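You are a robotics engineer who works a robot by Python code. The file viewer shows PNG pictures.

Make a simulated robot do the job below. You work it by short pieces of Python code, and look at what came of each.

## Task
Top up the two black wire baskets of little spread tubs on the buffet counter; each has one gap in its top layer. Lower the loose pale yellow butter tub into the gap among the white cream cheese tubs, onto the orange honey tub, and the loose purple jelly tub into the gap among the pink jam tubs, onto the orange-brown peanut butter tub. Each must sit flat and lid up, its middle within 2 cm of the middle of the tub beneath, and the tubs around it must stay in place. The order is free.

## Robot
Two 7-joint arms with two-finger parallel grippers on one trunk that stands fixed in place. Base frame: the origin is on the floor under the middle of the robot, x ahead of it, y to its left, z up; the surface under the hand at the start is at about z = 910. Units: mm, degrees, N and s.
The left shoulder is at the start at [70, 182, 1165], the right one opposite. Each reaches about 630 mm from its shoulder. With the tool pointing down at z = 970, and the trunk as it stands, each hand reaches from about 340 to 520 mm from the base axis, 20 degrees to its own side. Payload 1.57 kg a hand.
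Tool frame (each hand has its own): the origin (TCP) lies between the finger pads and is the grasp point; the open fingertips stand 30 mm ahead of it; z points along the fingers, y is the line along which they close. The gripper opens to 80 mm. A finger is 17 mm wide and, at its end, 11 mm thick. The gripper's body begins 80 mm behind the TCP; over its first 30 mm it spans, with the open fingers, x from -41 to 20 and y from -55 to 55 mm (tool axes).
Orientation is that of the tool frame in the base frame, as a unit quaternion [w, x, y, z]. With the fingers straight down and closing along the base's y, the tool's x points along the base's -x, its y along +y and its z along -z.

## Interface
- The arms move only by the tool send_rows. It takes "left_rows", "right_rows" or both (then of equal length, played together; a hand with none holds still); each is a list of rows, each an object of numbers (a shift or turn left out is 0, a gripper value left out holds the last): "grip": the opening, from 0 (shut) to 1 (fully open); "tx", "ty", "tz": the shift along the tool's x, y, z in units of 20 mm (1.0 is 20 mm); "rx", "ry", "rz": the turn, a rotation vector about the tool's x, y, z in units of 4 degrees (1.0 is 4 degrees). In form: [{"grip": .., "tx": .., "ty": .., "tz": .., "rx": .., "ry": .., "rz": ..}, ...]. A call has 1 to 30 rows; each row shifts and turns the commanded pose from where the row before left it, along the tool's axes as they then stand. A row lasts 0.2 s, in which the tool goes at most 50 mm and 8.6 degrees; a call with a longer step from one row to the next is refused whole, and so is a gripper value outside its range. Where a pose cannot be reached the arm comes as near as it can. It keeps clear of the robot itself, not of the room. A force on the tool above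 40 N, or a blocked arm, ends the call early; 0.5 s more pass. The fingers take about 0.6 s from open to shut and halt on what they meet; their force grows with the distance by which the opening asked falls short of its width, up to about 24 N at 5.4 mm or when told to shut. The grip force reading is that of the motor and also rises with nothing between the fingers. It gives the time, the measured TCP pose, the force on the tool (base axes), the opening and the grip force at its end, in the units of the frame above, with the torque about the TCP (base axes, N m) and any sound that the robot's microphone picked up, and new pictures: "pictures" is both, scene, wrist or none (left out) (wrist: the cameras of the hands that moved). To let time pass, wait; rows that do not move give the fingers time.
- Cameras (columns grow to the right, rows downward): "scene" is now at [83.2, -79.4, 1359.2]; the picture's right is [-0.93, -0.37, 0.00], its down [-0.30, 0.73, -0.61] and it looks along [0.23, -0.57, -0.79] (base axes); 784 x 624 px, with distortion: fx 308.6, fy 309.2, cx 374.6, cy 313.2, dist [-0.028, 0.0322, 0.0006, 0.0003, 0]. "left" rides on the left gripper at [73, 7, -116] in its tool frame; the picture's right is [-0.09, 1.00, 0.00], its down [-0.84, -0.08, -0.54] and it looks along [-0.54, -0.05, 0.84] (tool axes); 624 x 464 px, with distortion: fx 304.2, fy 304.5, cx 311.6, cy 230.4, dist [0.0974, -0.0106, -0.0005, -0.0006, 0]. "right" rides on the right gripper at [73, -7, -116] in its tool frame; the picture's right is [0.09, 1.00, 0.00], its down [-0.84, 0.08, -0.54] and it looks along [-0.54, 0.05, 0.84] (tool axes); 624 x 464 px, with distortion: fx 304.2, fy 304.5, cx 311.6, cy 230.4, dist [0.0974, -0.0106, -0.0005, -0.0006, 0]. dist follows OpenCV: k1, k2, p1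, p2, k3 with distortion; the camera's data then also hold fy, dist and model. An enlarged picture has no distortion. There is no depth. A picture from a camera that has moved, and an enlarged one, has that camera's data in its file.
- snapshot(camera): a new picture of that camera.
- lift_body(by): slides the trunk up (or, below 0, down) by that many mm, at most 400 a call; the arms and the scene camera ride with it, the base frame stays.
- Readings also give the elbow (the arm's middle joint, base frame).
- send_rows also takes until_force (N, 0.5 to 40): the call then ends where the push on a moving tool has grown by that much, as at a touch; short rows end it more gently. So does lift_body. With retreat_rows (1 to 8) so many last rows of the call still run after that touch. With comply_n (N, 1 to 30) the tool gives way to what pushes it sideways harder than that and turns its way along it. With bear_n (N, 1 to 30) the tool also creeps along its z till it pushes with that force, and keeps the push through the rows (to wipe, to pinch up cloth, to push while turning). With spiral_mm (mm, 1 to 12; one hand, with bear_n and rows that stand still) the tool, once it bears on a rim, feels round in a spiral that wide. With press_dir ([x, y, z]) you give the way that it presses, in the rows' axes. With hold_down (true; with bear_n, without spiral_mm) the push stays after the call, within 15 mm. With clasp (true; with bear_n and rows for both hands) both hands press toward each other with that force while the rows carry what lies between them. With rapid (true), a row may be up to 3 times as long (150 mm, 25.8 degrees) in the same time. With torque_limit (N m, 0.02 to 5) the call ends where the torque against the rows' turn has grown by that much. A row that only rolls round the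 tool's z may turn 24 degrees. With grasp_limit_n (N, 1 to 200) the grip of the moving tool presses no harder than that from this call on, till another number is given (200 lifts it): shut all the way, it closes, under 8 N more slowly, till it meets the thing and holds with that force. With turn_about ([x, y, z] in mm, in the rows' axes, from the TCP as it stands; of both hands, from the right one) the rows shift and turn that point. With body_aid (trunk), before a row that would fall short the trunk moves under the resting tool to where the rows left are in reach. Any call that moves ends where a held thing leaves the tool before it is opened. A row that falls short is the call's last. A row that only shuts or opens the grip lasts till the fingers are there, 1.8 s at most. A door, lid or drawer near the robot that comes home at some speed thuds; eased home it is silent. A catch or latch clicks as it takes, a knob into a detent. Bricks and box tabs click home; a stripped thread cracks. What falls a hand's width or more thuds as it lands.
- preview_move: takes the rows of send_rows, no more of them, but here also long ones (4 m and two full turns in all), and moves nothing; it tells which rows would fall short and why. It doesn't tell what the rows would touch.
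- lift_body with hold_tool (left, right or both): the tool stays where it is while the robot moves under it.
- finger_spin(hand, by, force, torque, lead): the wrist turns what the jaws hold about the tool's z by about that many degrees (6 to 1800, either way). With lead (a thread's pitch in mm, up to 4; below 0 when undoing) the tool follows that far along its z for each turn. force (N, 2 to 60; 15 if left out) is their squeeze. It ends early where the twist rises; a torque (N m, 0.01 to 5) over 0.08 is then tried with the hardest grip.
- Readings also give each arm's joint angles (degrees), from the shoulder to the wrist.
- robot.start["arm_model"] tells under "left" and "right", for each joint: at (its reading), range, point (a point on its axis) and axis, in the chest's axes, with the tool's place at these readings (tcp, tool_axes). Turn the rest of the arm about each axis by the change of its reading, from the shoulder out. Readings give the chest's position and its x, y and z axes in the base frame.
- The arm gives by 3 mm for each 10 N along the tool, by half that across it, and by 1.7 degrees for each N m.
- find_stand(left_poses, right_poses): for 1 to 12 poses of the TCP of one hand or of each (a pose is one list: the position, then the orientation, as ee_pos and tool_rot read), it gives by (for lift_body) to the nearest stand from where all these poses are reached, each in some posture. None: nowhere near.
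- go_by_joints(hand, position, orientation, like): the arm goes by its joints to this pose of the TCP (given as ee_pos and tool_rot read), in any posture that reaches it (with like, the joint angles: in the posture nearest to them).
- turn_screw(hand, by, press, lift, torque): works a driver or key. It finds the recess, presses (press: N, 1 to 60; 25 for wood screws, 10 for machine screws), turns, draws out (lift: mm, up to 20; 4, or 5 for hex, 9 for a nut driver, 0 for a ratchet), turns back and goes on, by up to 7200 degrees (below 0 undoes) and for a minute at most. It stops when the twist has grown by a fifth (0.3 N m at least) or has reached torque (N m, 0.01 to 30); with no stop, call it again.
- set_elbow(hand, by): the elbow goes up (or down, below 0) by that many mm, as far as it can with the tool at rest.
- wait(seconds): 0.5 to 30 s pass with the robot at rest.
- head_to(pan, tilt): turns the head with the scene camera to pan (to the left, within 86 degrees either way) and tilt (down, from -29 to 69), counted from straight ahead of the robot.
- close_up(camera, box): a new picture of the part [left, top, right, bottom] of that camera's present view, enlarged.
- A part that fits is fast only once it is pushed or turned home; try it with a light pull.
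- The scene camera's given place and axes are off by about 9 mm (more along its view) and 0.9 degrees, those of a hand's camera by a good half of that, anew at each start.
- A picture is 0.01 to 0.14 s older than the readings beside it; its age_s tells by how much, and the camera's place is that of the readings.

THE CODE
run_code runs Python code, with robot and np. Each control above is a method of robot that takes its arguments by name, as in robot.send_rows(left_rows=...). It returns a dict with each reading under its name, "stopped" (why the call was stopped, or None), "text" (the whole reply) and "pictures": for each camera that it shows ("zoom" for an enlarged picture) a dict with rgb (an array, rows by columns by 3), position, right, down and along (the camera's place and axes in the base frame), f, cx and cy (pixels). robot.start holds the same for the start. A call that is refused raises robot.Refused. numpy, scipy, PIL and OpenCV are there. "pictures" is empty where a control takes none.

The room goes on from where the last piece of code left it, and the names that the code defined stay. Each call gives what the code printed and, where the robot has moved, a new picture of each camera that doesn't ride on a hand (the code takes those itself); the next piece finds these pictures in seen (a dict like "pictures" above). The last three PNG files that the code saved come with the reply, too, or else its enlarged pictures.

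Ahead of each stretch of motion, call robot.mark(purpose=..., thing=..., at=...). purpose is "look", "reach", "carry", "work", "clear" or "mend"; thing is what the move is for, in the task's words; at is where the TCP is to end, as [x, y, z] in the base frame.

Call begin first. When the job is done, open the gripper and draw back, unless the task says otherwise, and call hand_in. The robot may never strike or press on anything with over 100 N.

Request:
begin()

```text
The code runs in /workdir/runs/start0.
t: 0.0
left_ee_pos: [275.6, -38.5, 1152.8]
left_tool_rot: [0.0, -0.001, 1.0, 0.001]
left_wrist_force: [-0.1, -0.4, -0.1]
left_wrist_torque: [0.01, 0.01, -0.03]
left_opening: 80.0
left_grasp_force: 0.0
left_joint angles: [123.1, -2.5, -75.1, 76.0, -59.4, 108.6, -91.9]
left_elbow: [249.2, 154.8, 1289.7]
right_ee_pos: [268.5, -328.3, 1124.7]
right_tool_rot: [-0.002, 0.0, 1.0, 0.001]
right_wrist_force: [0.2, 0.5, 0.1]
right_wrist_torque: [0.02, 0.0, 0.01]
right_opening: 80.1
right_grasp_force: 0.1
right_joint angles: [9.9, 127.4, 4.8, 102.6, 129.7, -95.7, 12.9]
right_elbow: [69.5, -352.3, 1297.7]
trunk travel left (down, up): [-803.0, 137.0]
chest position: [2.1, -2.1, 1164.6]
chest axes: [[1.0, 0.0004, -0.0018], [-0.0004, 1.0, 0.0019], [0.0018, -0.0019, 1.0]]
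head pan, tilt: [-68.2, 52.2]
at 0 s; pictures: scene
```

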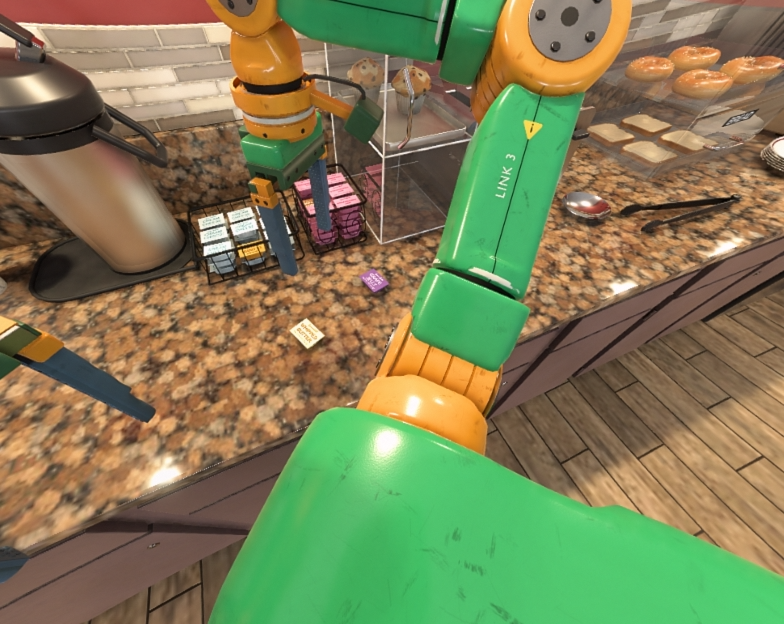

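```python
from PIL import Image
import json
print(robot.start.keys())
print(robot.start['arm_model'])
def save(p,name): Image.fromarray(np.asarray(p['rgb']).astype(np.uint8)).save(name)
s0=robot.start['pictures']['scene']
print({k:v for k,v in s0.items() if k!='rgb'})
z=robot.close_up(camera='scene',box=[170,140,410,360]); z1=z['pictures']['zoom']; save(z1,'z1.png')
print({k:v for k,v in z1.items() if k!='rgb'})
r=robot.snapshot(camera='right'); r0=r['pictures']['right']; save(r0,'r0.png')
print({k:v for k,v in r0.items() if k!='rgb'})
r=robot.snapshot(camera='left'); l0=r['pictures']['left']; save(l0,'l0.png')
```

```text
dict_keys(['stopped', 'text', 't', 'left_ee_pos', 'left_tool_rot', 'left_wrist_force', 'left_wrist_torque', 'left_opening', 'left_grasp_force', 'left_joint angles', 'left_elbow', 'right_ee_pos', 'right_tool_rot', 'right_wrist_force', 'right_wrist_torque', 'right_opening', 'right_grasp_force', 'right_joint angles', 'right_elbow', 'trunk travel left (down, up)', 'chest position', 'chest axes', 'head pan, tilt', 'pictures', 'arm_model'])
{'left': {'at': [123.12, -2.5, -75.05, 75.99, -59.39, 108.63, -91.86], 'range': [[-66.0, 170.0], [-23.0, 147.0], [-147.0, 147.0], [2.0, 144.0], [-164.0, 164.0], [-115.0, 115.0], [-172.0, 172.0]], 'point': [[68.0, 132.0, -0.3], [68.0, 184.3, -0.4], [122.7, 181.5, 35.4], [246.5, 153.3, 123.5], [267.7, 96.6, 155.0], [271.9, -33.2, 199.1], [272.0, -33.3, 144.1]], 'axis': [[0.0, -1.0, 0.0019], [-0.5478, 0.0016, 0.8366], [-0.8358, 0.0426, -0.5474], [0.5199, -0.2592, -0.814], [-0.031, 0.9465, -0.3212], [0.9994, 0.0335, 0.002], [-0.0021, 0.0018, 1.0]], 'slides': [False, False, False, False, False, False, False], 'tcp': [272.4, -33.5, -10.9], 'tool_axes': [[-1.0, -0.0011, -0.0021], [-0.0011, 1.0, -0.0018], [0.0021, -0.0018, -1.0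]]}, 'right': {'at': [9.92, 127.43, 4.76, 102.55, 129.67, -95.75, 12.88], 'range': [[-66.0, 170.0], [-23.0, 147.0], [-147.0, 147.0], [2.0, 144.0], [-164.0, 164.0], [-115.0, 115.0], [-172.0, 172.0]], 'point': [[68.0, -127.6, 0.2], [68.0, -179.8, 0.3], [61.0, -231.8, 39.6], [66.6, -351.9, 136.6], [131.5, -354.6, 157.5], [264.5, -324.2, 171.5], [264.6, -324.3, 116.5]], 'axis': [[0.0, -1.0, 0.0019], [-0.9847, -0.0003, -0.174], [-0.1058, -0.793, 0.6], [-0.2194, 0.6071, 0.7637], [0.9697, 0.222, 0.1021], [0.2229, -0.9748, 0.003], [0.0025, -0.0025, -1.0]], 'slides': [False, False, False, False, False, False, False], 'tcp': [265.0, -324.7, -38.5], 'tool_axes': [[-1.0, 0.0001, -0.0025], [0.0001, 1.0, -0.0025], [0.0025, -0.0025, -1.0]]}}
{'position': array([  83.2,  -79.4, 1359.2]), 'right': array([-9.282e-01, -3.721e-01,  9.000e-04]), 'down': array([-0.2952,  0.7348, -0.6107]), 'along': array([ 0.2266, -0.5671, -0.7919]), 'f': 308.6, 'cx': 374.6, 'cy': 313.2, 'fy': 309.2, 'dist': array([-0.028 ,  0.0322,  0.0006,  0.0003,  0.    ]), 'model': 'radial', 'age_s': 0.027}
{'position': array([  83.2,  -79.4, 1359.2]), 'right': array([-9.282e-01, -3.721e-01,  9.000e-04]), 'down': array([-0.2952,  0.7348, -0.6107]), 'along': array([ 0.2266, -0.5671, -0.7919]), 'f': 879.4, 'cx': 634.7, 'cy': 496.1, 'age_s': 0.027}
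{'position': array([ 197.8, -336.9, 1240.5]), 'right': array([-0.0939,  0.9956,  0.0018]), 'down': array([0.8372, 0.078 , 0.5414]), 'along': array([ 0.5388,  0.0524, -0.8408]), 'f': 304.2, 'cx': 311.6, 'cy': 230.4, 'fy': 304.5, 'dist': array([ 0.0974, -0.0106, -0.0005, -0.0006,  0.    ]), 'model': 'radial', 'age_s': 0.03}
at 0 s; pictures: z1.png, r0.png, l0.png
```

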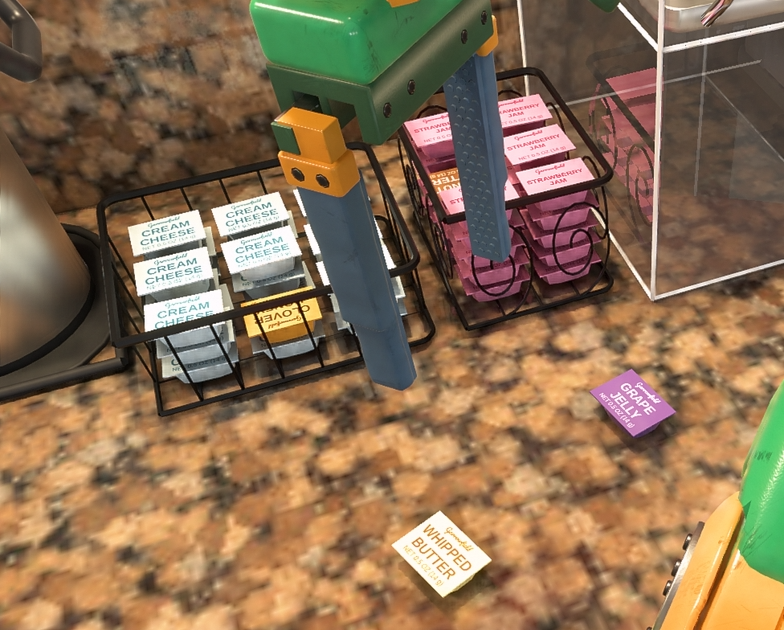

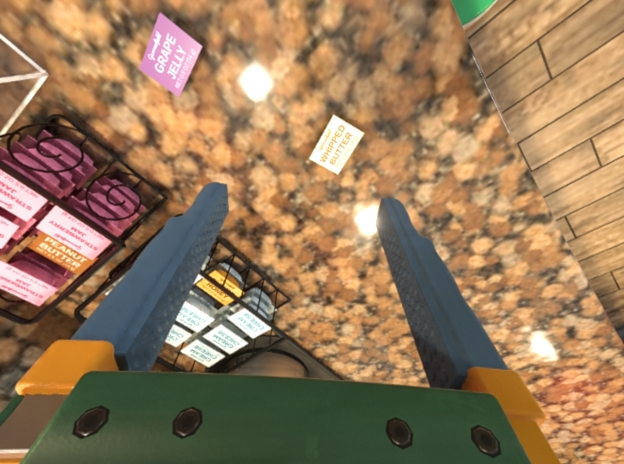

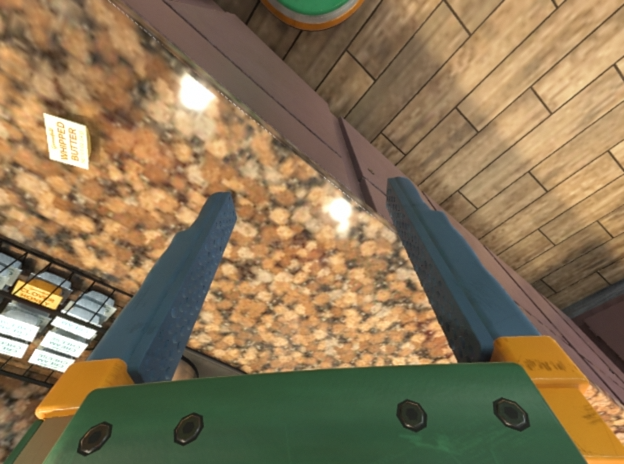

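```python
import cv2
def ray(p,u,v):
    if 'dist' in p and p.get('dist') is not None:
        K=np.array([[p['f'],0,p['cx']],[0,p.get('fy',p['f']),p['cy']],[0,0,1]])
        x,y=cv2.undistortPoints(np.array([[[u,v]]],float),K,np.array(p['dist'],float))[0,0]
    else:
        x=(u-p['cx'])/p['f'];y=(v-p['cy'])/p.get('fy',p['f'])
    d=np.array(p['along'])+x*np.array(p['right'])+y*np.array(p['down'])
    return np.array(p['position'],float),d/np.linalg.norm(d)
def onz(p,u,v,z):
    o,d=ray(p,u,v); return o+d*(z-o[2])/d[2]
def tri(*obs):
    A=np.zeros((3,3));b=np.zeros(3);rs=[]
    for p,u,v in obs:
        o,d=ray(p,u,v);M=np.eye(3)-np.outer(d,d);A+=M;b+=M@o;rs.append((o,d))
    X=np.linalg.solve(A,b)
    return X,[float(np.linalg.norm(np.cross(X-o,d))) for o,d in rs]
def proj(p,X):
    d=np.array(X,float)-np.array(p['position']);x=d@p['right']/(d@p['along']);y=d@p['down']/(d@p['along'])
    if p.get('dist') is not None:
        k1,k2,p1,p2,k3=p['dist'];r2=x*x+y*y;s=1+k1*r2+k2*r2*r2+k3*r2**3
        x,y=x*s+2*p1*x*y+p2*(r2+2*x*x),y*s+p1*(r2+2*y*y)+2*p2*x*y
    return np.array([p['cx']+p['f']*x,p['cy']+p.get('fy',p['f'])*y])
def cu(cam,box,name):
    z=robot.close_up(camera=cam,box=box)['pictures']['zoom'];save(z,name);return z
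np.set_printoptions(precision=1,suppress=True)
sa=cu('scene',[180,185,310,289],'sa.png')
sb=cu('scene',[270,155,400,259],'sb.png')
sc=cu('scene',[275,255,405,359],'sc.png')
print(sa['rgb'].shape)
```

```text
(630, 784, 3)
at 0 s; pictures: sa.png, sb.png, sc.png
```

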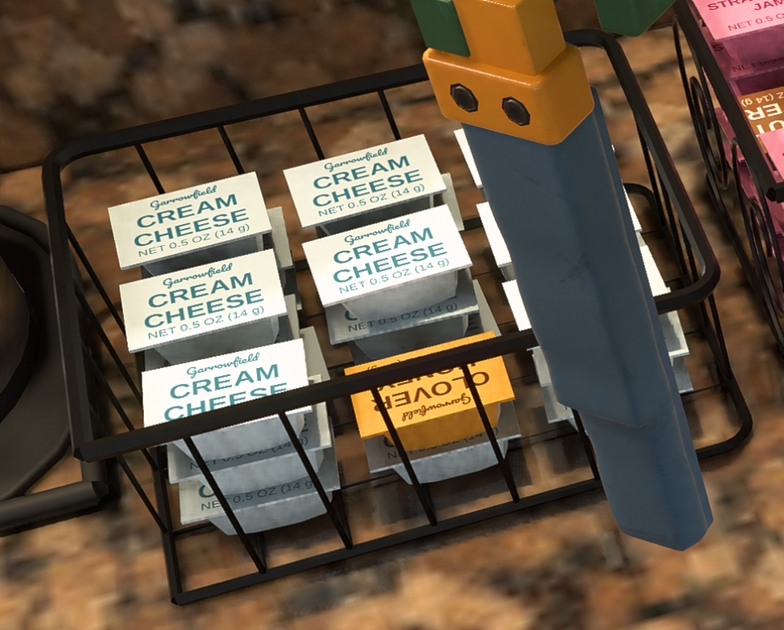

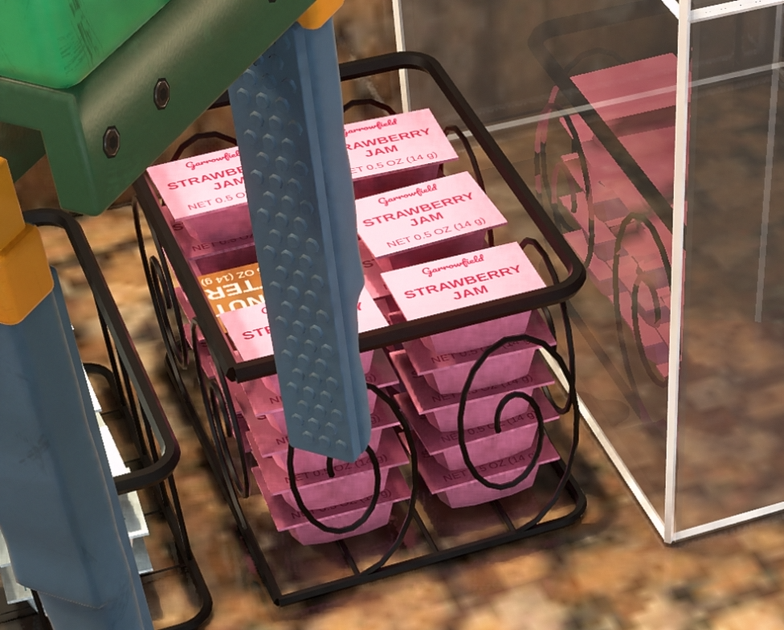

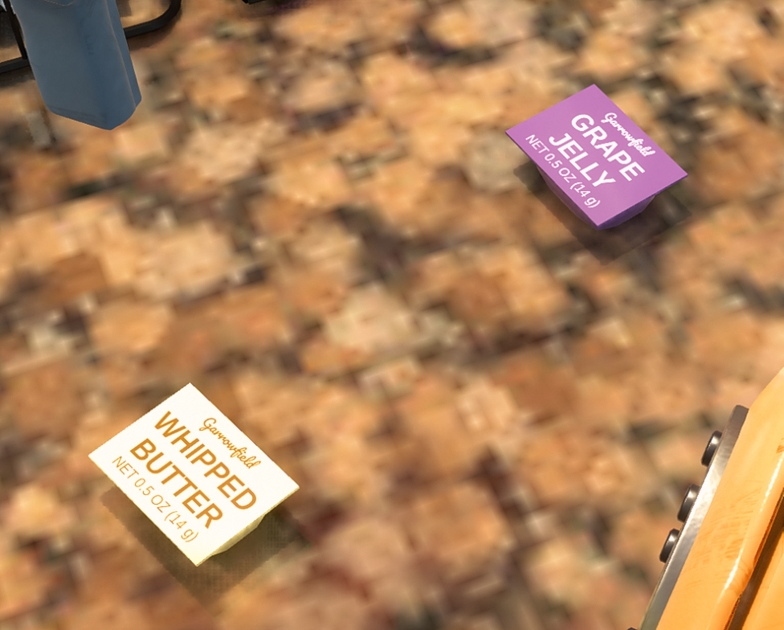

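```python
ra=cu('right',[150,225,320,385],'ra.png')
rb=cu('right',[0,110,200,330],'rb.png')
rc=cu('right',[120,0,380,190],'rc.png')
print(ra['rgb'].shape,rb['rgb'].shape,rc['rgb'].shape)
```

```text
(458, 624, 3) (458, 624, 3) (458, 624, 3)
at 0 s; pictures: ra.png, rb.png, rc.png
```

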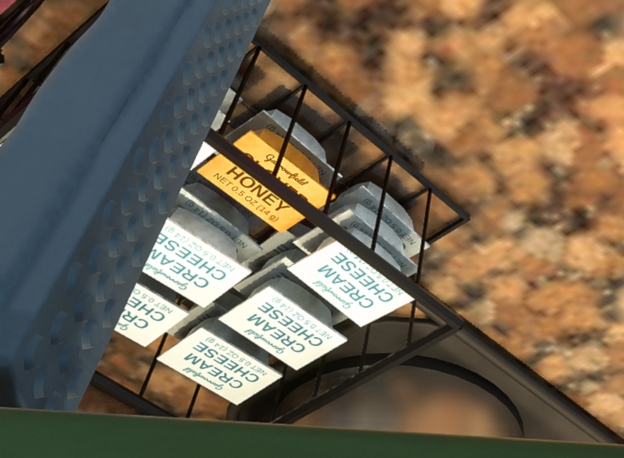

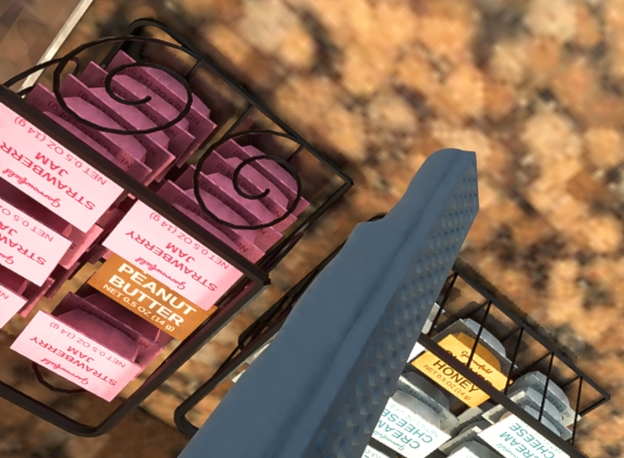

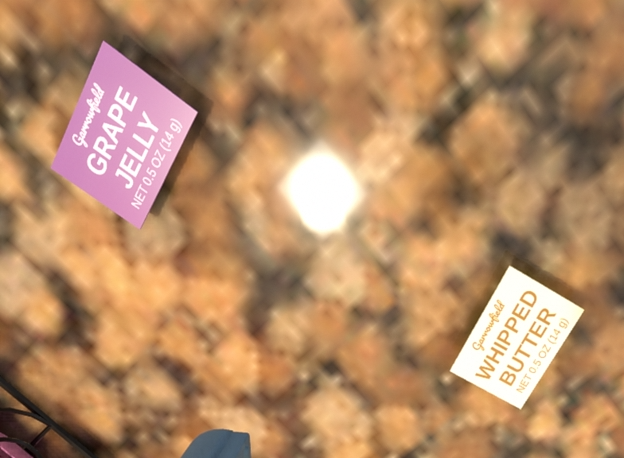

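```python
la=cu('left',[20,90,140,190],'la.png')
lb=cu('left',[0,230,160,390],'lb.png')
B_s=[(190,383),(299,487),(197,565),(89,456)];B_r=[(450,371),(511,265),(584,309),(521,409)]
J_s=[(594,84),(687,174),(598,227),(505,132)];J_r=[(51,168),(104,41),(198,112),(141,228)]
for nm,a,b in(('B',B_s,B_r),('J',J_s,J_r)):
    P=[]
    for s,r in zip(a,b):
        X,e=tri((sc,*s),(rc,*r));P.append(X);print(nm,X,np.round(e,1))
    P=np.array(P);print(P.mean(0),[round(np.linalg.norm(P[i]-P[(i+1)%4]),1) for i in range(4)])
# honey: corners
for s,r in [((345,371),(197,171)),((515,398),(197,171)),((361,439),(328,192)),((345,371),(281,232)),((142,371),(362,327)),((303,339),(288,268)),((120,285),(297,370)),((273,249),(219,319)),((108,209),(238,406)),((256,172),(158,358)),((301,243),(205,309))]:
    print(s,r,*tri((sa,*s),(ra,*r)))
```

```text
B [ 306.8 -328.3  936.8] [1.3 1.3]
B [ 262.1 -308.6  936.6] [1.1 1.1]
B [ 276.3 -277.1  935.4] [1. 1.]
B [ 321.  -296.4  935.8] [1.1 1.1]
[ 291.6 -302.6  936.1] [np.float64(48.9), np.float64(34.6), np.float64(48.6), np.float64(35.0)]
J [ 242.7 -475.   945.6] [0.9 0.9]
J [ 202.9 -451.6  943.1] [0.6 0.6]
J [ 220.8 -423.5  940.5] [0.8 0.8]
J [ 260.6 -446.6  944. ] [1.4 1.4]
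[ 231.8 -449.2  943.3] [np.float64(46.2), np.float64(33.4), np.float64(46.2), np.float64(33.6)]
(345, 371) (197, 171) [ 585.4 -492.4  865. ] [18.975426565824467, 18.975426565824435]
(515, 398) (197, 171) [ 494.1 -464.6  923.4] [6.602142114805645, 6.60214211480549]
(361, 439) (328, 192) [ 491.6 -400.3  948.7] [3.8033107717549792, 3.8033107717549766]
(345, 371) (281, 232) [ 511.9 -421.1  954.6] [3.2104851358308064, 3.2104851358310444]
(142, 371) (362, 327) [ 553.3 -382.3  971.6] [3.2824082021518253, 3.282408202151878]
(303, 339) (288, 268) [ 516.1 -414.5  971.5] [3.2585767793951717, 3.2585767793953817]
(120, 285) (297, 370) [ 590.5 -414.6  970.6] [3.6516930850488714, 3.6516930850488762]
(273, 249) (219, 319) [ 554.7 -448.5  971.4] [3.7925175000007862, 3.7925175000008258]
(108, 209) (238, 406) [ 623.  -445.9  970.6] [3.8457734861428676, 3.845773486142694]
(256, 172) (158, 358) [ 587.  -480.8  971.8] [4.4796433725096385, 4.479643372509898]
(301, 243) (205, 309) [ 546.8 -453.8  972.5] [3.764848584344695, 3.7648485843446458]
at 0 s; pictures: la.png, lb.png
```

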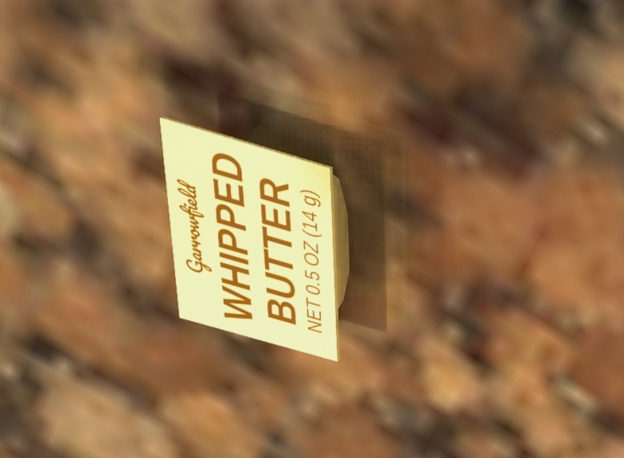

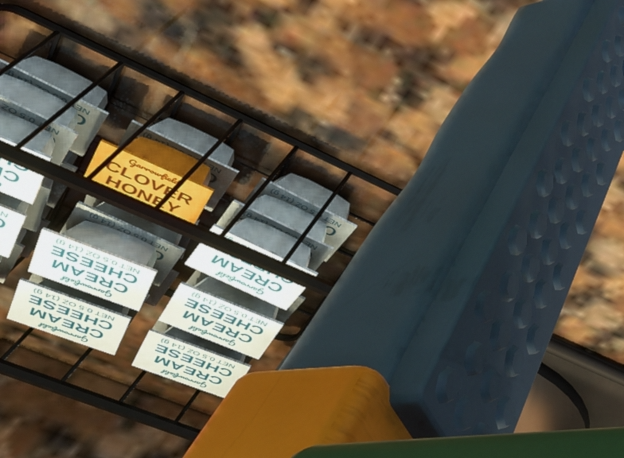

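```python
from scipy.optimize import least_squares
from scipy.spatial.transform import Rotation as Rot
# observations: (tub, corner 0=TL,1=TR,2=BR,3=BL, picture, camera id, u, v)
OBS=[]
def add(t,p,cam,pts):
    for i,q in enumerate(pts):
        if q is not None: OBS.append((t,i,p,cam,q[0],q[1]))
N=None
add('B',sc,'s',B_s);add('B',rc,'r',B_r);add('B',la,'l',[(179,317),(160,117),(332,168),(338,361)])
add('J',sc,'s',J_s);add('J',rc,'r',J_r)
add('cLF',sa,'s',[(108,209),(256,172),(271,231),(120,269)])
add('cLM',sa,'s',[(120,285),(273,249),(287,313),(128,352)])
add('cLN',sa,'s',[(142,371),(303,339),N,N])
add('cMF',sa,'s',[(284,171),(424,134),(446,191),(302,228)])
add('cMM',sa,'s',[(301,243),(448,205),(472,264),(321,306)])
add('H',sa,'s',[(344,369),(492,332),(515,398),(361,439)])
add('cRN',sa,'s',[(502,283),N,(689,352),N])
add('cRM',sa,'s',[(477,205),N,N,(498,267)])
add('cLF',ra,'r',[(238,406),(158,358),(201,327),(282,375)])
add('cLM',ra,'r',[(297,370),(219,319),(268,285),(347,337)])
add('cLN',ra,'r',[(362,327),(288,268),N,(414,298)])
add('cMM',ra,'r',[(205,309),N,N,(251,271)])
add('cMF',ra,'r',[(144,347),N,N,(188,313)])
add('H',ra,'r',[(281,232),(197,171),(252,130),(328,192)])
add('cLF',lb,'l',[(223,397),(132,366),(150,330),(250,366)])
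add('cLM',lb,'l',[(259,359),(161,320),(182,282),(283,323)])
add('cLN',lb,'l',[(286,310),(185,264),N,N])
add('cMM',lb,'l',[(139,310),(28,271),(43,228),(157,270)])
add('cMF',lb,'l',[(114,354),(7,318),(21,279),(130,317)])
add('H',lb,'l',[N,N,(102,140),(213,190)])
add('jRF',sb,'s',[N,(429,109),(458,157),N])
add('jRM',sb,'s',[N,(467,171),(506,223),(374,258)])
add('jRN',sb,'s',[(381,274),(516,242),N,N])
add('jLF',sb,'s',[(146,169),N,N,(175,220)])
add('jLN',sb,'s',[(222,314),N,N,N])
add('P',sb,'s',[(199,276),N,N,N])
add('jLF',rb,'r',[(109,401),(10,347),(41,311),(142,368)])
add('P',rb,'r',[(181,341),(88,281),N,N])
add('jLN',rb,'r',[(207,310),(102,245),(137,200),N])
add('jRN',rb,'r',[(85,232),N,N,(124,189)])
add('jRM',rb,'r',[(39,286),N,N,(72,242)])
def corner(x,y,th,z,L,W,i):
    sx=[-1,1,1,-1][i];sy=[1,1,-1,-1][i]
    e=np.array([np.cos(th),np.sin(th)]);n=np.array([-e[1],e[0]])
    q=np.array([x,y])+e*sx*L/2+n*sy*W/2
    return np.array([q[0],q[1],z])
def corr(p,c):
    # c: shift and turn in camera axes
    A=np.array([p['right'],p['down'],p['along']]).T
    q=dict(p);q['position']=np.array(p['position'])+A@c[:3]
    A2=A@Rot.from_rotvec(np.radians(c[3:])).as_matrix()
    q['right'],q['down'],q['along']=A2.T
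    return q
def zgroup(t): return {'B':'B','J':'J','H':'H','P':'P'}.get(t,t[0])
def fit(OBS,extra=None,verbose=True):
    tubs=sorted(set(o[0] for o in OBS));zs={'B':930,'J':930,'H':950,'c':968,'j':1005,'P':990}
    x0=[0.]*18+[50,36]+list(zs.values());zi={k:20+i for i,k in enumerate(zs)};ti={}
    for t in tubs:
        pts=[onz(o[2],o[4],o[5],zs[zgroup(t)]) for o in OBS if o[0]==t]
        ti[t]=len(x0);x0+=list(np.mean(pts,0)[:2])+[np.radians(140)]
    ci={'s':0,'r':6,'l':12}
    def res(x):
        r=[]
        for t,i,p,cam,u,v in OBS:
            X=corner(*x[ti[t]:ti[t]+3],x[zi[zgroup(t)]],x[18],x[19],i)
            r+=list((proj(corr(p,x[ci[cam]:ci[cam]+6]),X)-[u,v])/1.2)
        r+=list(x[0:3]/[4.5,4.5,7])+list(x[3:6]/0.52)+list(x[6:9]/3)+list(x[9:12]/0.3)+list(x[12:15]/3)+list(x[15:18]/0.3)
        r.append((x[zi['B']]-x[zi['J']])/0.3)
        if extra: r+=list(extra(x))
        return np.array(r)
    s=least_squares(res,x0,loss='soft_l1',f_scale=2)
    x=s.x;sd=np.sqrt(np.diag(np.linalg.inv(s.jac.T@s.jac)))
    T={t:np.array([*x[ti[t]:ti[t]+2],x[zi[zgroup(t)]],np.degrees(x[ti[t]+2])]) for t in tubs}
    C={k:x[i:i+6] for k,i in ci.items()}
    if verbose:
        print('rms',np.sqrt(np.mean(s.fun**2)),'L,W',x[18:20])
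        for k in C: print(k,np.round(C[k],2).tolist())
        for t in tubs: print(t,T[t],'sd',sd[ti[t]:ti[t]+2],round(sd[zi[zgroup(t)]],1))
        rr=s.fun[:2*len(OBS)].reshape(-1,2)*1.2
        for o,e in zip(OBS,rr):
            if np.linalg.norm(e)>3: print('big',o[0],o[1],o[3],e)
    return T,C,x[18:20]
T,C,LW=fit(OBS)
```

```text
rms 1.832178396251778 L,W [50.7 36.7]
s [0.23, -0.7, -10.15, -1.2, 0.55, -0.05]
r [1.28, -2.01, -1.49, 0.25, -0.09, -0.01]
l [-1.22, 1.61, 3.17, 0.2, 0.71, -0.03]
B [ 291.5 -300.8  919.3  156.3] sd [2.8 2.8] 5.3
H [ 489.4 -429.7  937.7  225.1] sd [5.1 4.4] 5.3
J [ 229.9 -458.4  919.3  148.6] sd [2.6 4.6] 5.3
P [ 404.3 -561.9  983.9  225. ] sd [5.2 6.7] 5.6
cLF [ 601.9 -455.8  954.9  226.7] sd [6.6 4.8] 5.1
cLM [ 569.1 -422.2  954.9  225.1] sd [6.2 4.4] 5.1
cLN [ 532.6 -387.8  954.9  220.6] sd [5.7 4. ] 5.1
cMF [ 558.4 -498.1  954.9  227.6] sd [6.1 5.3] 5.1
cMM [ 525.9 -465.9  954.9  227.9] sd [5.6 4.9] 5.1
cRM [ 481.3 -505.8  954.9  225.1] sd [5.1 5.4] 5.1
cRN [ 437.6 -462.7  954.9  214. ] sd [5.5 6.7] 5.1
jLF [ 449.9 -612.   987.1  226.2] sd [4.9 6.9] 4.8
jLN [ 380.7 -543.4  987.1  227.7] sd [4.  5.8] 4.8
jRF [ 408.3 -653.8  987.1  222.6] sd [4.5 7.5] 4.8
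jRM [ 373.7 -618.6  987.1  227.4] sd [4.  6.9] 4.8
jRN [ 340.2 -584.3  987.1  224.5] sd [3.6 6.4] 4.8
big cRN 0 s [20.6 15. ]
big cRN 2 s [-9.9 -4.2]
big cLN 3 r [ 3.7 -0.8]
big H 3 r [6.4 3.5]
big cLF 0 l [6.4 1.7]
big P 0 s [-9.5  0. ]
big P 1 r [-5.  -3.3]
at 0 s; pictures: none, as the robot has not moved
```

```python
f1=cu('right',[150,170,260,252],'f1.png')
f2=cu('right',[360,180,470,262],'f2.png')
f3=cu('scene',[240,180,370,284],'f3.png')
st=robot.start
def RofQ(q): return Rot.from_quat([q[1],q[2],q[3],q[0]]).as_matrix()
def QofR(R):
    q=Rot.from_matrix(R).as_quat();return [float(q[3]),float(q[0]),float(q[1]),float(q[2])]
P0=np.array(st['right_ee_pos']);R0=RofQ(st['right_tool_rot'])
from PIL import ImageDraw
def overlay(p,pts,name,lines=(),col=(255,0,0)):
    im=Image.fromarray(np.asarray(p['rgb']).astype(np.uint8));d=ImageDraw.Draw(im)
    for X in pts:
        u,v=proj(p,X);d.ellipse([u-2,v-2,u+2,v+2],fill=col)
    for L in lines:
        d.line([tuple(proj(p,X)) for X in L],fill=col,width=1)
    im.save(name)
def tips(P,R,op=80):
    return [[P+R@np.array([x,s*(op/2+y),30]) for x,y in[(-8.5,0),(8.5,0),(8.5,11),(-8.5,11),(-8.5,0)]] for s in(1,-1)]
overlay(f1,[],'f1.png',tips(P0,R0));overlay(f2,[],'f2.png',tips(P0,R0));overlay(f3,[],'f3.png',tips(P0,R0))
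```

```text
at 0 s; pictures: f1.png, f2.png, f3.png
```

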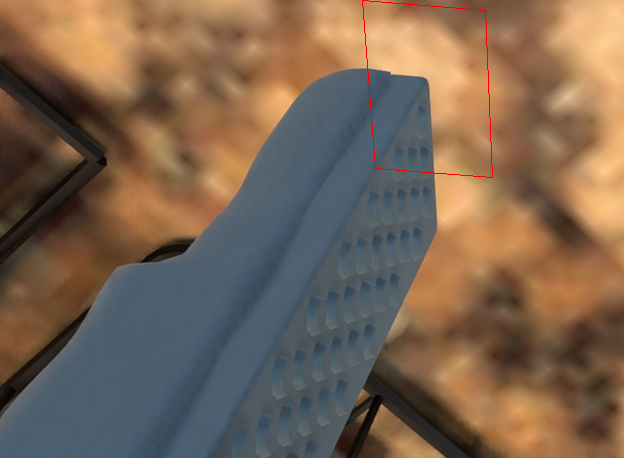

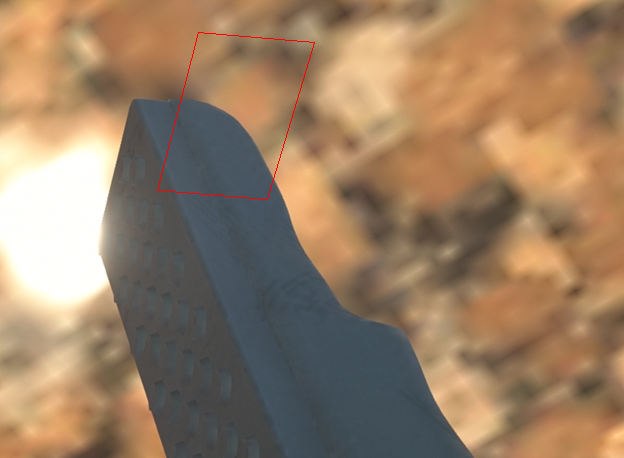

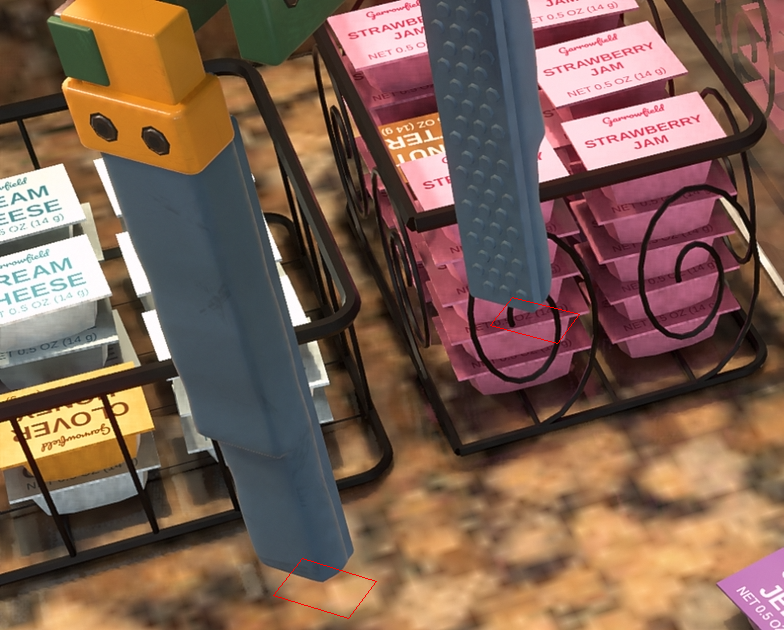

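```python
g1=cu('left',[160,175,270,257],'g1.png')
g2=cu('left',[360,165,470,247],'g2.png')
g3=cu('scene',[50,340,180,444],'g3.png')
PL=np.array(st['left_ee_pos']);RL=RofQ(st['left_tool_rot'])
overlay(g1,[],'g1.png',tips(PL,RL));overlay(g2,[],'g2.png',tips(PL,RL));overlay(g3,[],'g3.png',tips(PL,RL))
```

```text
at 0 s; pictures: g1.png, g2.png, g3.png
```

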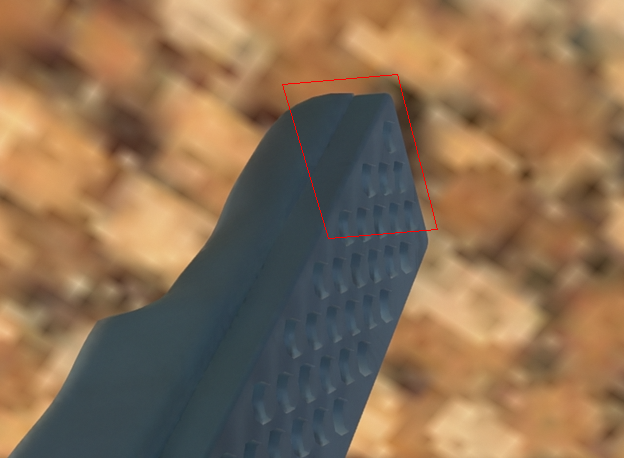

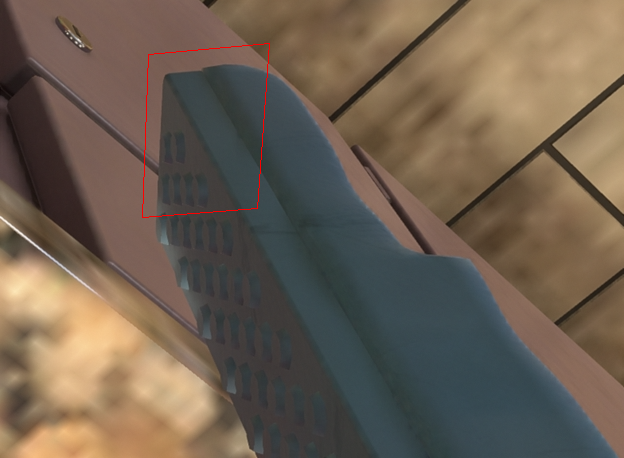

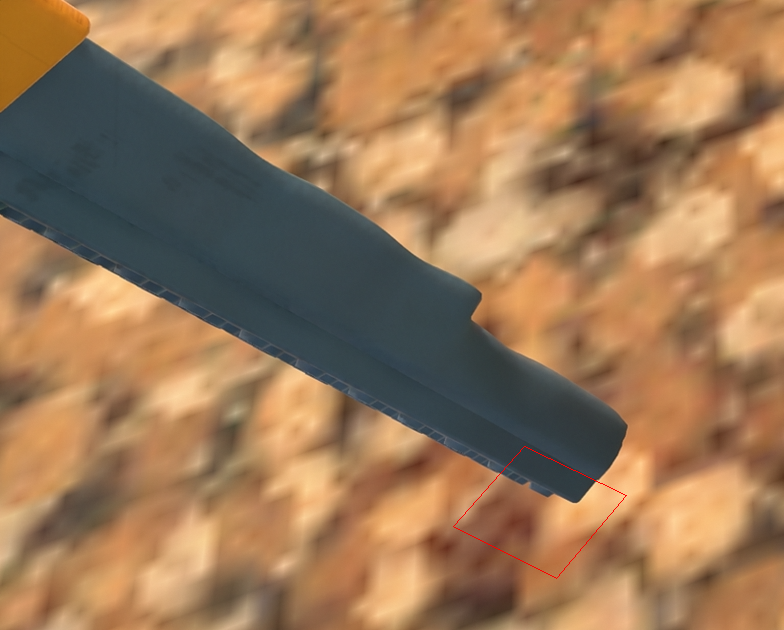

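```python
bad={('cRN',2,'s'),('P',0,'s'),('H',3,'r'),('cLF',0,'l')}
OBS=[o for o in OBS if (o[0],o[1],o[3]) not in bad and o[0]!='cRN']
KN=[(f1,'r',P0+R0@[0,-40,30],(433,154)),(f2,'r',P0+R0@[0,40,30],(117,175)),(f3,'s',P0+R0@[0,-40,30],(499,299.5)),
    (f3,'s',P0+R0@[8.2,40,30],(353,556)),
    (g1,'l',PL+RL@[0,-40,30],(409.5,168.5)),(g2,'l',PL+RL@[0,40,30],(160.5,153.5)),(g3,'s',PL+RL@[8.2,-40,30],(577,503))]
ci={'s':0,'r':6,'l':12}
def extra(x):
    r=[]
    for p,cam,X,uv in KN:
        r+=list((proj(corr(p,x[ci[cam]:ci[cam]+6]),X)-uv)/3.0)
    return r
T,C,LW=fit(OBS,extra)
for p,cam,X,uv in KN: print(cam,proj(corr(p,C[cam]),X)-uv)
def rect(t,dz=0):
    x,y,z,th=T[t];return [corner(x,y,np.radians(th),z+dz,LW[0],LW[1],i%4) for i in range(5)]
overlay(corr(sb,C['s']),[],'o1.png',[rect(t) for t in T],col=(0,0,255))
rb2=cu('right',[0,190,140,320],'rb2.png')
overlay(corr(rb2,C['r']),[],'o2.png',[rect(t) for t in T],col=(0,0,255))
```

```text
rms 0.7628490119006496 L,W [49.9 36.1]
s [1.87, 0.47, -8.69, -1.23, 0.52, 0.02]
r [6.32, -4.87, -1.95, 0.19, -0.28, -0.08]
l [-1.82, -1.22, 3.62, 0.21, 0.52, -0.03]
B [ 287.2 -297.8  923.9  156.3] sd [0.6 0.5] 1.0
H [ 480.7 -423.8  943.4  224.9] sd [1.2 1.1] 1.4
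J [ 226.4 -452.8  923.9  148.6] sd [0.7 0.8] 1.0
P [ 410.5 -565.7  975.3  224. ] sd [3.7 4.2] 4.3
cLF [ 592.2 -450.3  959.6  226.9] sd [1.5 1.3] 1.4
cLM [ 559.9 -417.2  959.6  225.1] sd [1.4 1.1] 1.4
cLN [ 523.8 -383.3  959.6  220.7] sd [1.3 1. ] 1.4
cMF [ 549.3 -491.9  959.6  227.5] sd [1.4 1.3] 1.4
cMM [ 517.3 -460.2  959.6  227.8] sd [1.3 1.2] 1.4
cRM [ 473.5 -499.4  959.6  225.1] sd [1.2 1.4] 1.4
jLF [ 442.4 -603.6  991.4  226.3] sd [1.6 2.1] 1.7
jLN [ 374.5 -535.9  991.4  227.6] sd [1.3 1.7] 1.7
jRF [ 401.2 -644.4  991.4  222.5] sd [1.4 2.3] 1.7
jRM [ 367.3 -609.9  991.4  227.2] sd [1.3 2. ] 1.7
jRN [ 334.4 -576.1  991.4  224.2] sd [1.2 1.8] 1.7
big cLN 3 r [ 3.9 -0.4]
big jLN 0 s [-2.9  0.9]
r [3.3 3.1]
r [-1.2 -2.7]
s [ 3.5 -0.5]
s [  4.2 -13. ]
l [1.6 0.7]
l [-2.5  0.1]
s [-0.5  4. ]
at 0 s; pictures: o1.png, rb2.png, o2.png
```

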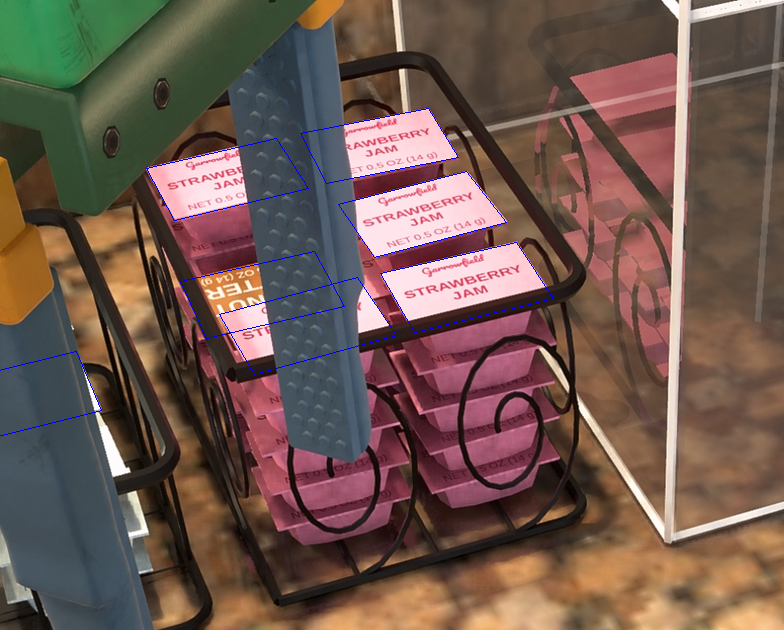

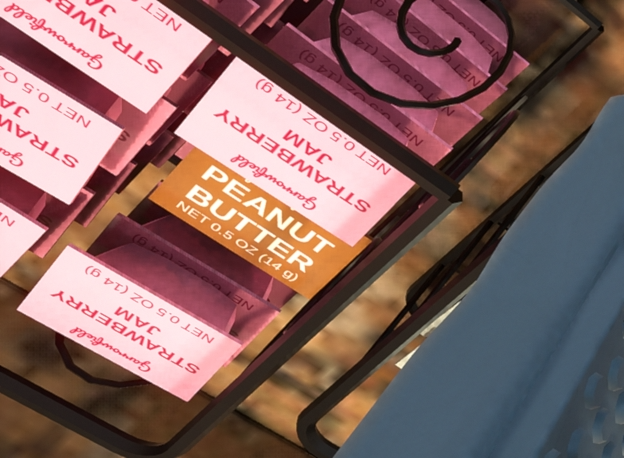

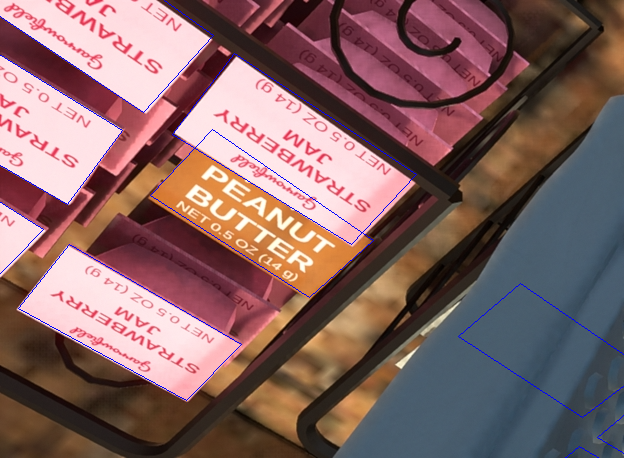

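```python
ea=np.array([1,1,0])/2**.5;eb=np.array([1,-1,0])/2**.5;ez=np.array([0,0,1.])
def ab(X): X=np.array(X[:3],float);return np.array([X@ea,X@eb,X[2]])
def xyz(a,b,z): return a*ea+b*eb+z*ez
for t in T: print(t,ab(T[t]),round(T[t][3]-225,1))
S=lambda p:corr(p,C['s']);Rr=lambda p:corr(p,C['r']);Ll=lambda p:corr(p,C['l'])
X,e=tri((S(sb),233,373),(Rr(rb2),455,195));print('jam rim NL',ab(X),e);zj=X[2]
X,e=tri((S(sa),82,452),(Rr(ra),460,322));print('cream rim NL',ab(X),e);zc=X[2]
X,e=tri((S(sa),177,600),(Rr(ra),467,218));print('cream foot NL',ab(X),e)
X,e=tri((S(sb),279,601),(Rr(rb2),599,29));print('jam foot NL',ab(X),e)
print('jam left rim',[ab(onz(Rr(rb2),u,v,zj)) for u,v in[(400,240),(300,326),(200,411)]],[ab(onz(S(sb),u,v,zj)) for u,v in[(143,197),(190,285)]])
print('jam near rim',[ab(onz(S(sb),u,v,zj)) for u,v in[(400,331),(540,297)]])
print('cream near rim',[ab(onz(S(sa),u,v,zc)) for u,v in[(200,423),(400,373),(520,343)]],[ab(onz(Ll(lb),u,v,zc)) for u,v in[(10,154),(150,211),(300,276)]])
lc=cu('left',[0,250,80,340],'lc.png')
sd=cu('scene',[235,222,305,278],'sd.png')
overlay(S(sd),[],'o1.png',[rect(t) for t in T],col=(0,0,255))
```

```text
B [ -7.5 413.6 923.9] -68.7
H [ 40.2 639.6 943.4] -0.1
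J [-160.1  480.3  923.9] -76.4
P [-109.7  690.3  975.3] -1.0
cLF [100.3 737.1 959.6] 1.9
cLM [100.9 690.9 959.6] 0.1
cLN [ 99.4 641.4 959.6] -4.3
cMF [ 40.6 736.2 959.6] 2.5
cMM [ 40.4 691.2 959.6] 2.8
cRM [-18.3 687.9 959.6] 0.1
jLF [-114.   739.7  991.4] 1.3
jLN [-114.2  643.7  991.4] 2.6
jRF [-172.   739.3  991.4] -2.5
jRM [-171.6  691.   991.4] 2.2
jRN [-170.9  643.8  991.4] -0.8
jam rim NL [ -80.5  607.8 1006. ] [0.09131056119980051, 0.09131056119984865]
cream rim NL [137.8 608.4 975.3] [0.7245523099397445, 0.7245523099397464]
cream foot NL [138.2 610.  908.5] [0.08067221386090281, 0.08067221386058548]
jam foot NL [-81.  609.6 908.8] [0.3299232246369436, 0.32992322463700136]
jam left rim [array([ -81.6,  632. , 1006. ]), array([ -82.9,  681.1, 1006. ]), array([ -84.6,  735.6, 1006. ])] [array([ -79.5,  714.9, 1006. ]), array([ -80.6,  658.7, 1006. ])]
jam near rim [array([-135.9,  608.3, 1006. ]), array([-184.1,  607.9, 1006. ])]
cream near rim [array([104.4, 608.8, 975.3]), array([ 44.8, 608. , 975.3]), array([  7.6, 607.5, 975.3])] [array([ -1.5, 609.1, 975.3]), array([ 53.3, 607.2, 975.3]), array([119.2, 607.6, 975.3])]
at 0 s; pictures: lc.png, sd.png, o1.png
```

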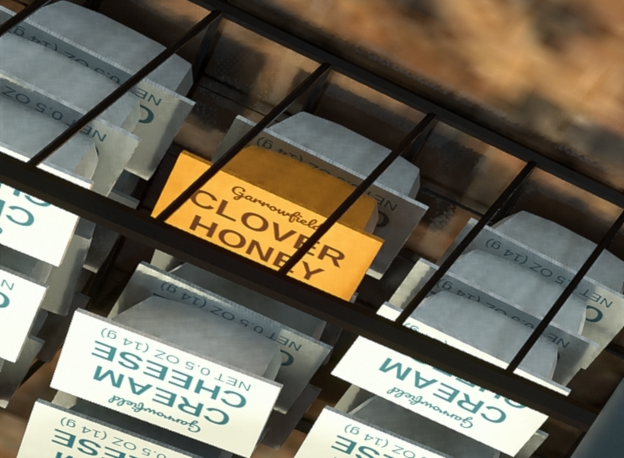

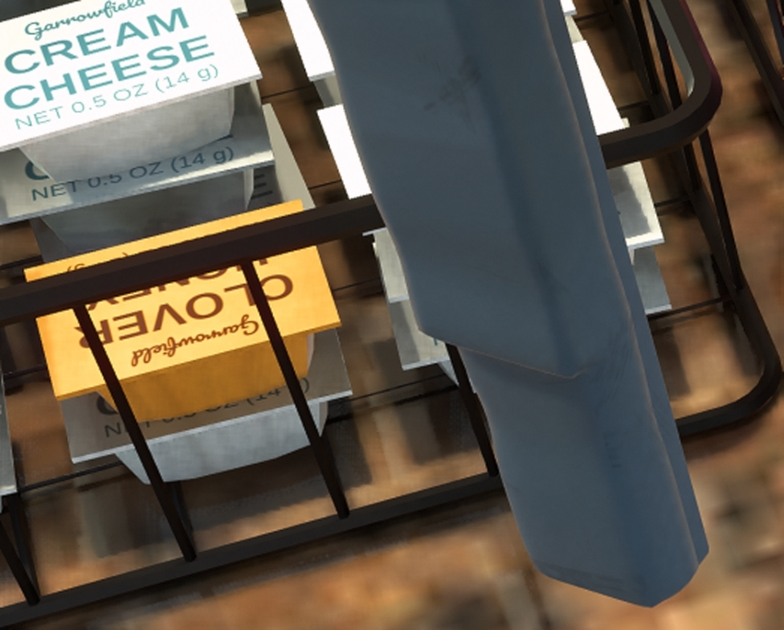

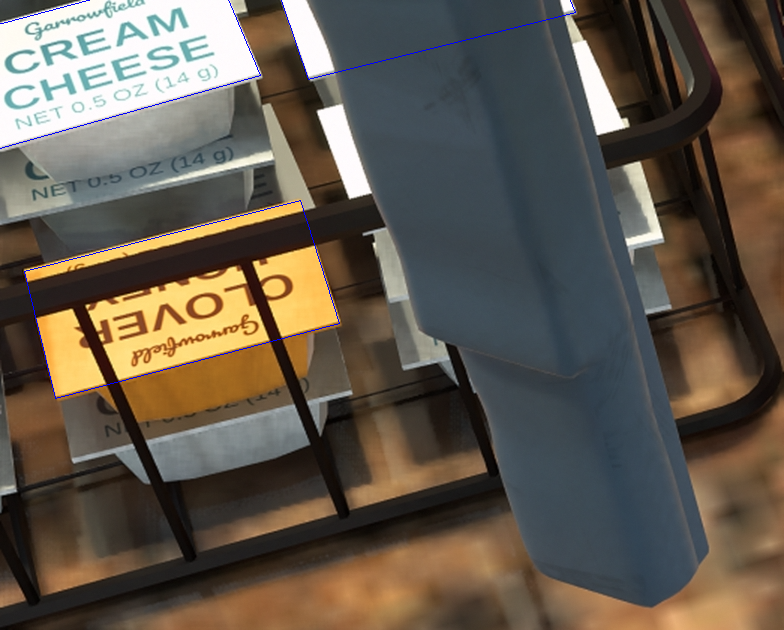

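```python
add('cRN',sd,'s',[(317,110),(583,41),N,N]);add('cRN',lc,'l',[(54,266),N,N,N])
T,C,LW=fit(OBS,extra,verbose=False)
print('cRN',ab(T['cRN']),T['cRN'][3]-225)
print('case corner',ab(onz(S(sb),669,542,908)),onz(S(sb),669,542,908))
def Rtool(yaw,tilt):
    o=np.array([np.cos(np.radians(yaw)),np.sin(np.radians(yaw)),0]);t=np.radians(tilt)
    z=o*np.sin(t)-ez*np.cos(t);x=-o*np.cos(t)-ez*np.sin(t)
    return np.array([x,np.cross(z,x),z]).T
def Gtool(tilt,d):
    t=np.radians(tilt);v=np.array([(d-0.5)*(1/np.tan(t)-np.tan(t))/2,d])
    return np.array([8.3+v@[-np.cos(t),-np.sin(t)],0,30+v@[np.sin(t),-np.cos(t)]])
def pose(G,yaw,tilt,d=4):
    R=Rtool(yaw,tilt);return np.array(G[:3],float)-R@Gtool(tilt,d),R
def torows(start,poses,grips=None):
    rows=[];P,R=start
    for i,(p,r) in enumerate(poses):
        t=R.T@(p-P)/20;w=np.degrees(Rot.from_matrix(R.T@r).as_rotvec())/4
        row=dict(tx=float(t[0]),ty=float(t[1]),tz=float(t[2]),rx=float(w[0]),ry=float(w[1]),rz=float(w[2]))
        if grips is not None and grips[i] is not None: row['grip']=float(grips[i])
        rows.append(row);P,R=p,r
    return rows
def up(ps,h): return ps[0]+h*ez,ps[1]
for yb,yj in((-113.7,-121.4),(66.3,58.6)):
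    gB=pose(T['B'],yb,20);pH=pose(xyz(40.2,640,964.5),-45,20);gJ=pose(T['J'],yj,30);pP=pose(xyz(-120,690.5,996.3),-45,30)
    seq=[up(gB,35),gB,up(gB,70),up(pH,45),pH,up(pH,40),up(gJ,70),gJ,up(gJ,110),up(pP,45),pP,up(pP,45)]
    r=robot.preview_move(right_rows=torows((P0,R0),seq));print(r['text']);print([k for k in r])
```

```text
cRN [-18.1 642.8 959.7] 0.7392380769219358
case corner [-222.5  584.4  908. ] [ 255.9 -570.5  908. ]
every row is in reach
['stopped', 'text', 'every row is in reach', 'pictures']
every row is in reach
['stopped', 'text', 'every row is in reach', 'pictures']
at 0 s; pictures: scene
```

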